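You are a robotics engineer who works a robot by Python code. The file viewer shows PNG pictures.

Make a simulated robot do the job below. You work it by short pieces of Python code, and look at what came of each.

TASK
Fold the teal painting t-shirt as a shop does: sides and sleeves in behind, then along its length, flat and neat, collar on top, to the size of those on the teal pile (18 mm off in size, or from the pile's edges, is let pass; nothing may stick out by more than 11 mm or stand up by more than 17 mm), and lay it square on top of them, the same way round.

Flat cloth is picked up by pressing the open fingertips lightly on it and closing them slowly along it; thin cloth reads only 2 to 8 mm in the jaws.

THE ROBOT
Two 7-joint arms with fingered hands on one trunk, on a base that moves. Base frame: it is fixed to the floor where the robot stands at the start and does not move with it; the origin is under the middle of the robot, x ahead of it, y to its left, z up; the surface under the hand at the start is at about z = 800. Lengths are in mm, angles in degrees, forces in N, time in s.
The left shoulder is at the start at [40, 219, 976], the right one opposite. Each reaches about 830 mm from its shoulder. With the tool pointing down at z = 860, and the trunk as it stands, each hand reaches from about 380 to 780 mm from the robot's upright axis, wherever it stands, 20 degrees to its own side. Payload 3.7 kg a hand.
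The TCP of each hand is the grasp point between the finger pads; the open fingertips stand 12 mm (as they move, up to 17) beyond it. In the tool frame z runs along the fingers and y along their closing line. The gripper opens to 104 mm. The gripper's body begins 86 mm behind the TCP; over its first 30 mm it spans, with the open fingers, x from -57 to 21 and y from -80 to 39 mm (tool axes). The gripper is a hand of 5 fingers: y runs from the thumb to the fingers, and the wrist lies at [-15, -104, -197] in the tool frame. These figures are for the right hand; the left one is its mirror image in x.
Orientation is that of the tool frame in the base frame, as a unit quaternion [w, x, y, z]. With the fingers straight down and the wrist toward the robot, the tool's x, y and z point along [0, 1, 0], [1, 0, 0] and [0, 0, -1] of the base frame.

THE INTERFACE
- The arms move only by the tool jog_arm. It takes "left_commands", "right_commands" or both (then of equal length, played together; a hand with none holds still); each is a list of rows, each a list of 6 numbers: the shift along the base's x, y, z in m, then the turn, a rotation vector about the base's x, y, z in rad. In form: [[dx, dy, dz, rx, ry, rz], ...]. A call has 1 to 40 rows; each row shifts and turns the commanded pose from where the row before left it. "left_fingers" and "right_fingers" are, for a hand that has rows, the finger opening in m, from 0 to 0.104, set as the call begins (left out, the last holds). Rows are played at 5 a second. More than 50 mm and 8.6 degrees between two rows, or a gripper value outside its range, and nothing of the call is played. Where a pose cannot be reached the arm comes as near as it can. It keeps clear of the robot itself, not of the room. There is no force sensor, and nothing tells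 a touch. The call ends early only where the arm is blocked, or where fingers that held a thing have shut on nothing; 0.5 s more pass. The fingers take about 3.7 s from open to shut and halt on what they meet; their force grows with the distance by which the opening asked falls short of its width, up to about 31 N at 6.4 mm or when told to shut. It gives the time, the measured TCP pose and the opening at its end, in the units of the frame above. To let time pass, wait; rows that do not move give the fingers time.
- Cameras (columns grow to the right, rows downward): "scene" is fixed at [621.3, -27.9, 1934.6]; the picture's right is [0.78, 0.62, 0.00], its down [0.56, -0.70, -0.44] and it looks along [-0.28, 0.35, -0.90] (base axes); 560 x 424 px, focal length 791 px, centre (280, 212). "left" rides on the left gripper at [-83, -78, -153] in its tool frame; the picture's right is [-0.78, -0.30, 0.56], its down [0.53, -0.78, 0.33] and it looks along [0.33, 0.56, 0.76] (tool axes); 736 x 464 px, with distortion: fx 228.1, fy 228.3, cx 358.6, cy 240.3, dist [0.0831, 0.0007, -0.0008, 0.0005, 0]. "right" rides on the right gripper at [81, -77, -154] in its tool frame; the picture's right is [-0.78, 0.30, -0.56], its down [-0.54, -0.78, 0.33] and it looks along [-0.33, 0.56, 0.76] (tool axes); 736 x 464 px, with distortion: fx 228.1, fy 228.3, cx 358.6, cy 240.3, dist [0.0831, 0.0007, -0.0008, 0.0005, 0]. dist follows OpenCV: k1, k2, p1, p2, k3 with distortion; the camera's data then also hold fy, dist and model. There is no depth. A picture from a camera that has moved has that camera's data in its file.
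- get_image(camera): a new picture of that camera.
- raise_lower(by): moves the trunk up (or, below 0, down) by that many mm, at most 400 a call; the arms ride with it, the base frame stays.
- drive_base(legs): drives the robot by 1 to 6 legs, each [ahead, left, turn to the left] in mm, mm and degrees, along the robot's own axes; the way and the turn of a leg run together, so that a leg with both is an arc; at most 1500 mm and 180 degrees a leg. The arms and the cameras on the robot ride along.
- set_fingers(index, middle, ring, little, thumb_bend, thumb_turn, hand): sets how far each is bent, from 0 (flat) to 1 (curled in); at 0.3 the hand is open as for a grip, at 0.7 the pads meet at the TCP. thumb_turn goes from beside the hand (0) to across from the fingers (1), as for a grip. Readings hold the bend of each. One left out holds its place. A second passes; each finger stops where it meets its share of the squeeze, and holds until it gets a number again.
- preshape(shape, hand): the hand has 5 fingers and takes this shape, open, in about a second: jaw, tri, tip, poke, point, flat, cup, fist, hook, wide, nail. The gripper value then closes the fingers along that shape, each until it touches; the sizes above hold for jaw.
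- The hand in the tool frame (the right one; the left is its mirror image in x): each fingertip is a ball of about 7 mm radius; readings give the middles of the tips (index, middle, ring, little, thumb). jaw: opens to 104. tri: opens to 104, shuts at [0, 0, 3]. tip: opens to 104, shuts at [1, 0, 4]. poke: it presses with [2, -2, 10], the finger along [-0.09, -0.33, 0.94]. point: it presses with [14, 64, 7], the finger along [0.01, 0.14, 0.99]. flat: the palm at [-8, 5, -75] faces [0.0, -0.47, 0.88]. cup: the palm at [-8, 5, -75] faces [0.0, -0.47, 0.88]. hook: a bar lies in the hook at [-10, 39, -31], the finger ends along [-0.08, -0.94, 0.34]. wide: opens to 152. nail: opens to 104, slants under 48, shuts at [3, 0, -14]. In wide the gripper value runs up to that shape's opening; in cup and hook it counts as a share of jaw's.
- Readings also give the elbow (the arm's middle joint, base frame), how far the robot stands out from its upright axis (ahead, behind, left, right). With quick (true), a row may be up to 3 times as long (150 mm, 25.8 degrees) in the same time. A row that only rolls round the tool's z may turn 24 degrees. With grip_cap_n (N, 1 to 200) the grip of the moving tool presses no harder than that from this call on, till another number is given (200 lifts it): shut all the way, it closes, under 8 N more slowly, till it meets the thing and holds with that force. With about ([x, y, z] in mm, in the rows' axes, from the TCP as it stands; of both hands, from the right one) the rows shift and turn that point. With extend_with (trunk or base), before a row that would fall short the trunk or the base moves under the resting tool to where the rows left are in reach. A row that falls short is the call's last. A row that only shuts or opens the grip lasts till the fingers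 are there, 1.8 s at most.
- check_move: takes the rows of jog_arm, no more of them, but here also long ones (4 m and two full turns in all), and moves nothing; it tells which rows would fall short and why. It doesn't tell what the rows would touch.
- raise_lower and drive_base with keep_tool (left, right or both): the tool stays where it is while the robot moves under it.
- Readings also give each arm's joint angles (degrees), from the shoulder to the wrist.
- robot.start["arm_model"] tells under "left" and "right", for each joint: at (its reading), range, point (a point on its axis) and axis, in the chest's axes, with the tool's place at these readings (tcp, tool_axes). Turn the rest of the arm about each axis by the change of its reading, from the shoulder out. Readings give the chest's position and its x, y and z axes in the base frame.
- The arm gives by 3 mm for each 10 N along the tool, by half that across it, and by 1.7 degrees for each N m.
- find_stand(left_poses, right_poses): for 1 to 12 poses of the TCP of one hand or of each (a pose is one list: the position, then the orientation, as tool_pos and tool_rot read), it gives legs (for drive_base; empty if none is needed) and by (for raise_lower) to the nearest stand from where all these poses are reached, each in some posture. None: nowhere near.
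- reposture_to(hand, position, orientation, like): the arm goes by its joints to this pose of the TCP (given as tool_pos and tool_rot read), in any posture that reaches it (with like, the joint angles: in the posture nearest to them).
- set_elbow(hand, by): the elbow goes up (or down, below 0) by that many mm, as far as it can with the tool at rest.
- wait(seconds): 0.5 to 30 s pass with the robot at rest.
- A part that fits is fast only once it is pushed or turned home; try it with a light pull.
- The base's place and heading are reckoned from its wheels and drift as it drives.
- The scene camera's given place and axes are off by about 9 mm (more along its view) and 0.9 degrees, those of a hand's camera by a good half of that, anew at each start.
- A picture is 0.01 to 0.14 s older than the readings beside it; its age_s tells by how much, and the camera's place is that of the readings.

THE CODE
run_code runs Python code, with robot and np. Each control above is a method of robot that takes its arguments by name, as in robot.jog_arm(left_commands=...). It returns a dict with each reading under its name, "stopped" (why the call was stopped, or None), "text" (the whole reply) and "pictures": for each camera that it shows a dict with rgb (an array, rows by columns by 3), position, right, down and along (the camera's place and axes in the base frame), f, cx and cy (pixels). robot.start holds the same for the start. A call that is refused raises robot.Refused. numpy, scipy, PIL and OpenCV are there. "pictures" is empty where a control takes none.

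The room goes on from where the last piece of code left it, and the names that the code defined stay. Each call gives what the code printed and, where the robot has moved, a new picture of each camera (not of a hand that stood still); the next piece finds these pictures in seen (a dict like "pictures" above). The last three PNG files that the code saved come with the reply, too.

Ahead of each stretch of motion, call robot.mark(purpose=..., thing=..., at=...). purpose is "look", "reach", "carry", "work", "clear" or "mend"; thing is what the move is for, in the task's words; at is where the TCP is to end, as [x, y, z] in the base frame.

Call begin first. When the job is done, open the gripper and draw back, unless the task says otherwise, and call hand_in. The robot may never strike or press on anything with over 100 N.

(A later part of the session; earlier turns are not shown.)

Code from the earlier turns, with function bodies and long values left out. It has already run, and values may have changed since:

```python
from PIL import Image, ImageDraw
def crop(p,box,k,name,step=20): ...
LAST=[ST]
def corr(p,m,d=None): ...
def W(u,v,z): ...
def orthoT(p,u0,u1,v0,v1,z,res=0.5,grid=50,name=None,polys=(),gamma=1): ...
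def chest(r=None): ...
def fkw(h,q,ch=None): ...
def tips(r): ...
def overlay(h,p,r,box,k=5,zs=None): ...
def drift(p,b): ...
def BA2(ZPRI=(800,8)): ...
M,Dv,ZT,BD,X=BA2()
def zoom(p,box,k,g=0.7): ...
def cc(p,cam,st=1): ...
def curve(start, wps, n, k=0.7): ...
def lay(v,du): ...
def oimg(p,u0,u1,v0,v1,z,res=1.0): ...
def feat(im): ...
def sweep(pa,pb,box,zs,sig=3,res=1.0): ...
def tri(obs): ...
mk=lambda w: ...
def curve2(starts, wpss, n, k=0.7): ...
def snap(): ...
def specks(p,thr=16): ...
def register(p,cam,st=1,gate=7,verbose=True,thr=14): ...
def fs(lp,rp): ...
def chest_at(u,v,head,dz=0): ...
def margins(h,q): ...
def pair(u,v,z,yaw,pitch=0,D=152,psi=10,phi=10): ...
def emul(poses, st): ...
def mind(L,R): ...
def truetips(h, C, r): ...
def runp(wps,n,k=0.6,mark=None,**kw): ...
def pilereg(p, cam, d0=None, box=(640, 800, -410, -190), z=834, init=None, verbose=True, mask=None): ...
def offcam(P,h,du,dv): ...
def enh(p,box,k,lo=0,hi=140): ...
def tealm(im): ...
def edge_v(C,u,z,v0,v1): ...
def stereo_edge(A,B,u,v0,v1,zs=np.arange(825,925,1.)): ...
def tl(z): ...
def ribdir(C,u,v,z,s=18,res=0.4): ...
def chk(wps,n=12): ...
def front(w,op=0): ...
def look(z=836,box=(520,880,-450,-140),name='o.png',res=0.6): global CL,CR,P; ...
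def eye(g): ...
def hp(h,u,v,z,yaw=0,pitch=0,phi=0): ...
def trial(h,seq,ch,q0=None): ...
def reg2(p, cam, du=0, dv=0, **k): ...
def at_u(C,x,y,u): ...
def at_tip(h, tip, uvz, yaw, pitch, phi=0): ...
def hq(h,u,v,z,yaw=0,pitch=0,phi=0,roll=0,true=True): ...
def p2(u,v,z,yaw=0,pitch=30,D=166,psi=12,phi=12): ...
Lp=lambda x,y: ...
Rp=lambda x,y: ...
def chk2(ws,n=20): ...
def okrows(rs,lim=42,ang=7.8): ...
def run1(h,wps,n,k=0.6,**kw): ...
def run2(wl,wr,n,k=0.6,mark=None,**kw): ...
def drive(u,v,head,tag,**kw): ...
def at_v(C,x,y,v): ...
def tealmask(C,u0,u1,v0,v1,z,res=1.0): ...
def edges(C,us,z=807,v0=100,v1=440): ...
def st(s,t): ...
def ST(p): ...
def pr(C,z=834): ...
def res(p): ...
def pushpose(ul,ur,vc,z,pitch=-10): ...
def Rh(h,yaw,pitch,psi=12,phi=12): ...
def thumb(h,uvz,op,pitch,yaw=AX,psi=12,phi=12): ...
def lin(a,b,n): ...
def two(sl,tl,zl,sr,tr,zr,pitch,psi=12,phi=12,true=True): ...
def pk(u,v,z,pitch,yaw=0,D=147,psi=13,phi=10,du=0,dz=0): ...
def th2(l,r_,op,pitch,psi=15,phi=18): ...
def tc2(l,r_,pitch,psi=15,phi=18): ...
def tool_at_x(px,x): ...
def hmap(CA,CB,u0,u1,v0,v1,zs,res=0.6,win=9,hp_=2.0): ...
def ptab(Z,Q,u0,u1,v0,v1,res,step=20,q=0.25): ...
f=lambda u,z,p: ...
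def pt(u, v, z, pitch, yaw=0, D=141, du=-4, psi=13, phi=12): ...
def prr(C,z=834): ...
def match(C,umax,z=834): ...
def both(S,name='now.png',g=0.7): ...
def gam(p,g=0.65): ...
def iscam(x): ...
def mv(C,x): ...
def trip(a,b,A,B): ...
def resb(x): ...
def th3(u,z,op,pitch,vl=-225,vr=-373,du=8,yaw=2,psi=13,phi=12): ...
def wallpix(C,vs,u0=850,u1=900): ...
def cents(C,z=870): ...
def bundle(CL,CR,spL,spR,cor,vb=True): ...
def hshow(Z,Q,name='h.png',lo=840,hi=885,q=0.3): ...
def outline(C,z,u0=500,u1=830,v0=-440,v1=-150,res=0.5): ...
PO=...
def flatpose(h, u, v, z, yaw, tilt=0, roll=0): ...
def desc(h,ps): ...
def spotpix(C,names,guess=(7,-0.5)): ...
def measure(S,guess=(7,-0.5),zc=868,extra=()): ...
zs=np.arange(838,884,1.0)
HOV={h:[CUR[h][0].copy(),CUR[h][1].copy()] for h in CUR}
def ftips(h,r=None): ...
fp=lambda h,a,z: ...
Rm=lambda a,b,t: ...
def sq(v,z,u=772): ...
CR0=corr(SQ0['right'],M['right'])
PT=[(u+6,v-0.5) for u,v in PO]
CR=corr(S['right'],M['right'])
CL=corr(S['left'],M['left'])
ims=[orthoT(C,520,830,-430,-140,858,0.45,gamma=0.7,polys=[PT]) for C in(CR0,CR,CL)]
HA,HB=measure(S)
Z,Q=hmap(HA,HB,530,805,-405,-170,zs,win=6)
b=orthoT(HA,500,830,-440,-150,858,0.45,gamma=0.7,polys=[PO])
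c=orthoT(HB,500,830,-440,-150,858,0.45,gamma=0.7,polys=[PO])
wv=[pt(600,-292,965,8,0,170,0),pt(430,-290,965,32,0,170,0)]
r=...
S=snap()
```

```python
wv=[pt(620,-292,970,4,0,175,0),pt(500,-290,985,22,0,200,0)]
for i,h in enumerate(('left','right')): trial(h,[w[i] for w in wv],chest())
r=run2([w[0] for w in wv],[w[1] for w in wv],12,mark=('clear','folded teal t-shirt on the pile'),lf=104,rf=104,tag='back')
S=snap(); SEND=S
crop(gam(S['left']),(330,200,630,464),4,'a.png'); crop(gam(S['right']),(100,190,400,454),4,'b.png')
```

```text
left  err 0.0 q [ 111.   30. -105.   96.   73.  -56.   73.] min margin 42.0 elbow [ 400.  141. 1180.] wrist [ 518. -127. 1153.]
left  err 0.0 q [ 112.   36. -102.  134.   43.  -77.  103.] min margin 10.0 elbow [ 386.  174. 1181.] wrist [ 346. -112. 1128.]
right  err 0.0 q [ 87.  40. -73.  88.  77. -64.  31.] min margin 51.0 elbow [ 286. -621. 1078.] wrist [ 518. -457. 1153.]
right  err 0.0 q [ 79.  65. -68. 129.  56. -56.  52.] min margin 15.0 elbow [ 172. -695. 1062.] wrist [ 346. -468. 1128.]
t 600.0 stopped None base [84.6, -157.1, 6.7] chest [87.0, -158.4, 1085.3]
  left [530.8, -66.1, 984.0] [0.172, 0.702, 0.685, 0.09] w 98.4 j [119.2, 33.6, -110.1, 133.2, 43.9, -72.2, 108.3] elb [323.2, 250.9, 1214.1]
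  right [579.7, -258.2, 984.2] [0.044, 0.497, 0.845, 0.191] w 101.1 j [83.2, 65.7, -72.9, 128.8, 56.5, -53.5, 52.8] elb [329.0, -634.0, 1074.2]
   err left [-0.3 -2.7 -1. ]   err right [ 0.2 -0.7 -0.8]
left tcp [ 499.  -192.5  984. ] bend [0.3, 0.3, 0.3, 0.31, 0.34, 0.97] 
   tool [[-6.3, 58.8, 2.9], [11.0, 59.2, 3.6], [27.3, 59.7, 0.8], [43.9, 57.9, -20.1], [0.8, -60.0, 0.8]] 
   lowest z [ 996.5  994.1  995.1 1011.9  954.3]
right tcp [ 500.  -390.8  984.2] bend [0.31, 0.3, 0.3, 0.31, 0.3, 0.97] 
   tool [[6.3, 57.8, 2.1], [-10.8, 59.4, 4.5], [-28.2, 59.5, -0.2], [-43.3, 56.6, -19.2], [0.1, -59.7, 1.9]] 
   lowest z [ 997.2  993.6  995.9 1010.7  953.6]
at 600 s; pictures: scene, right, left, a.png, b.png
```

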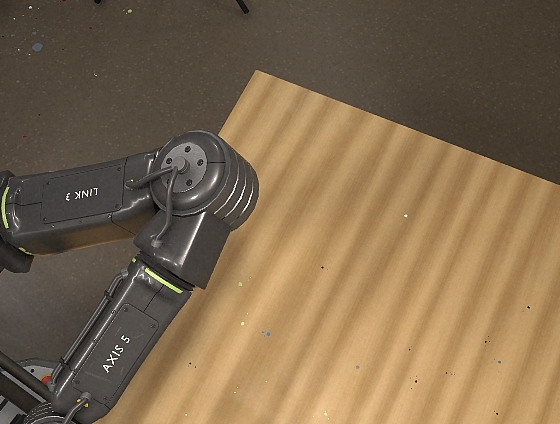

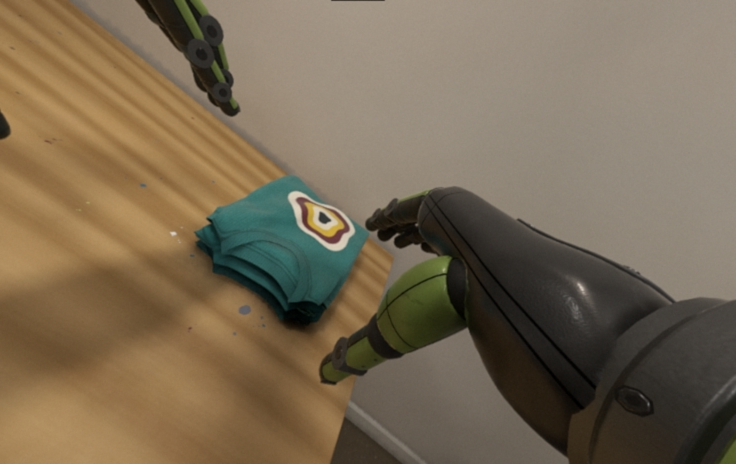

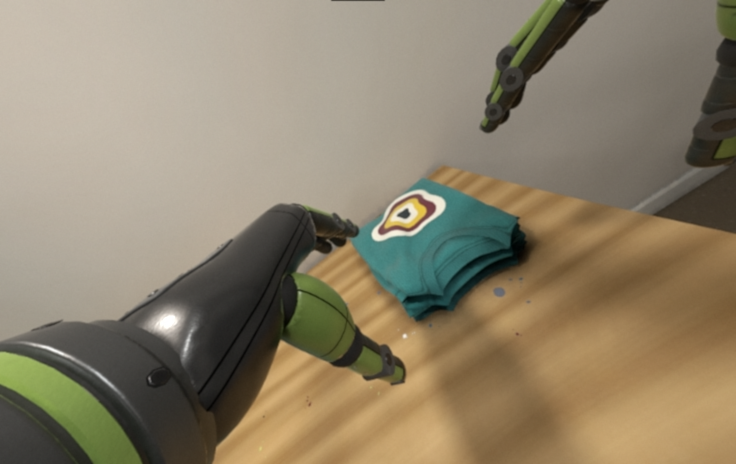

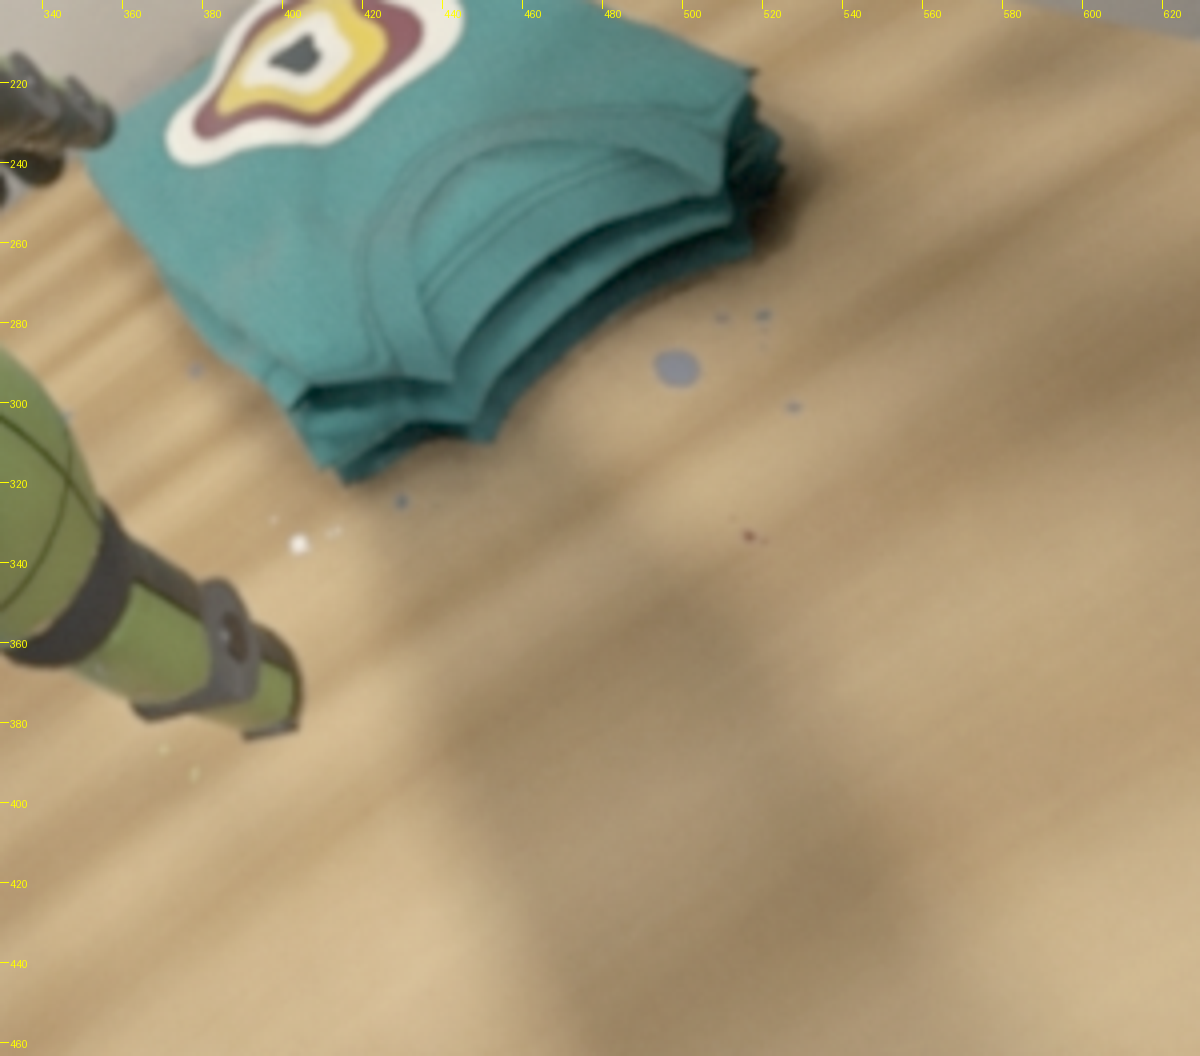

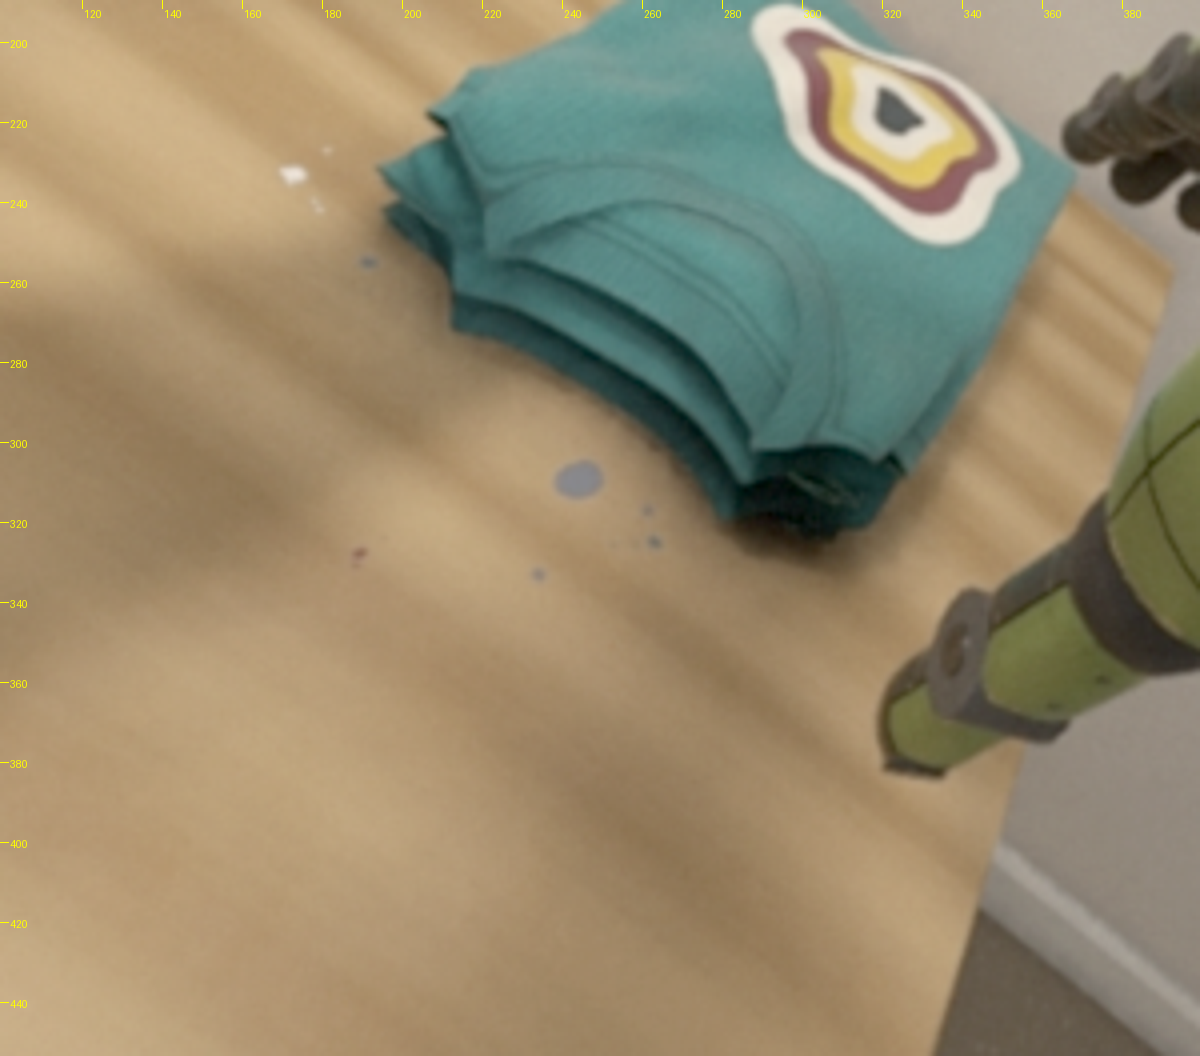

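Request:
hand_in()

```text
Handed in.
```

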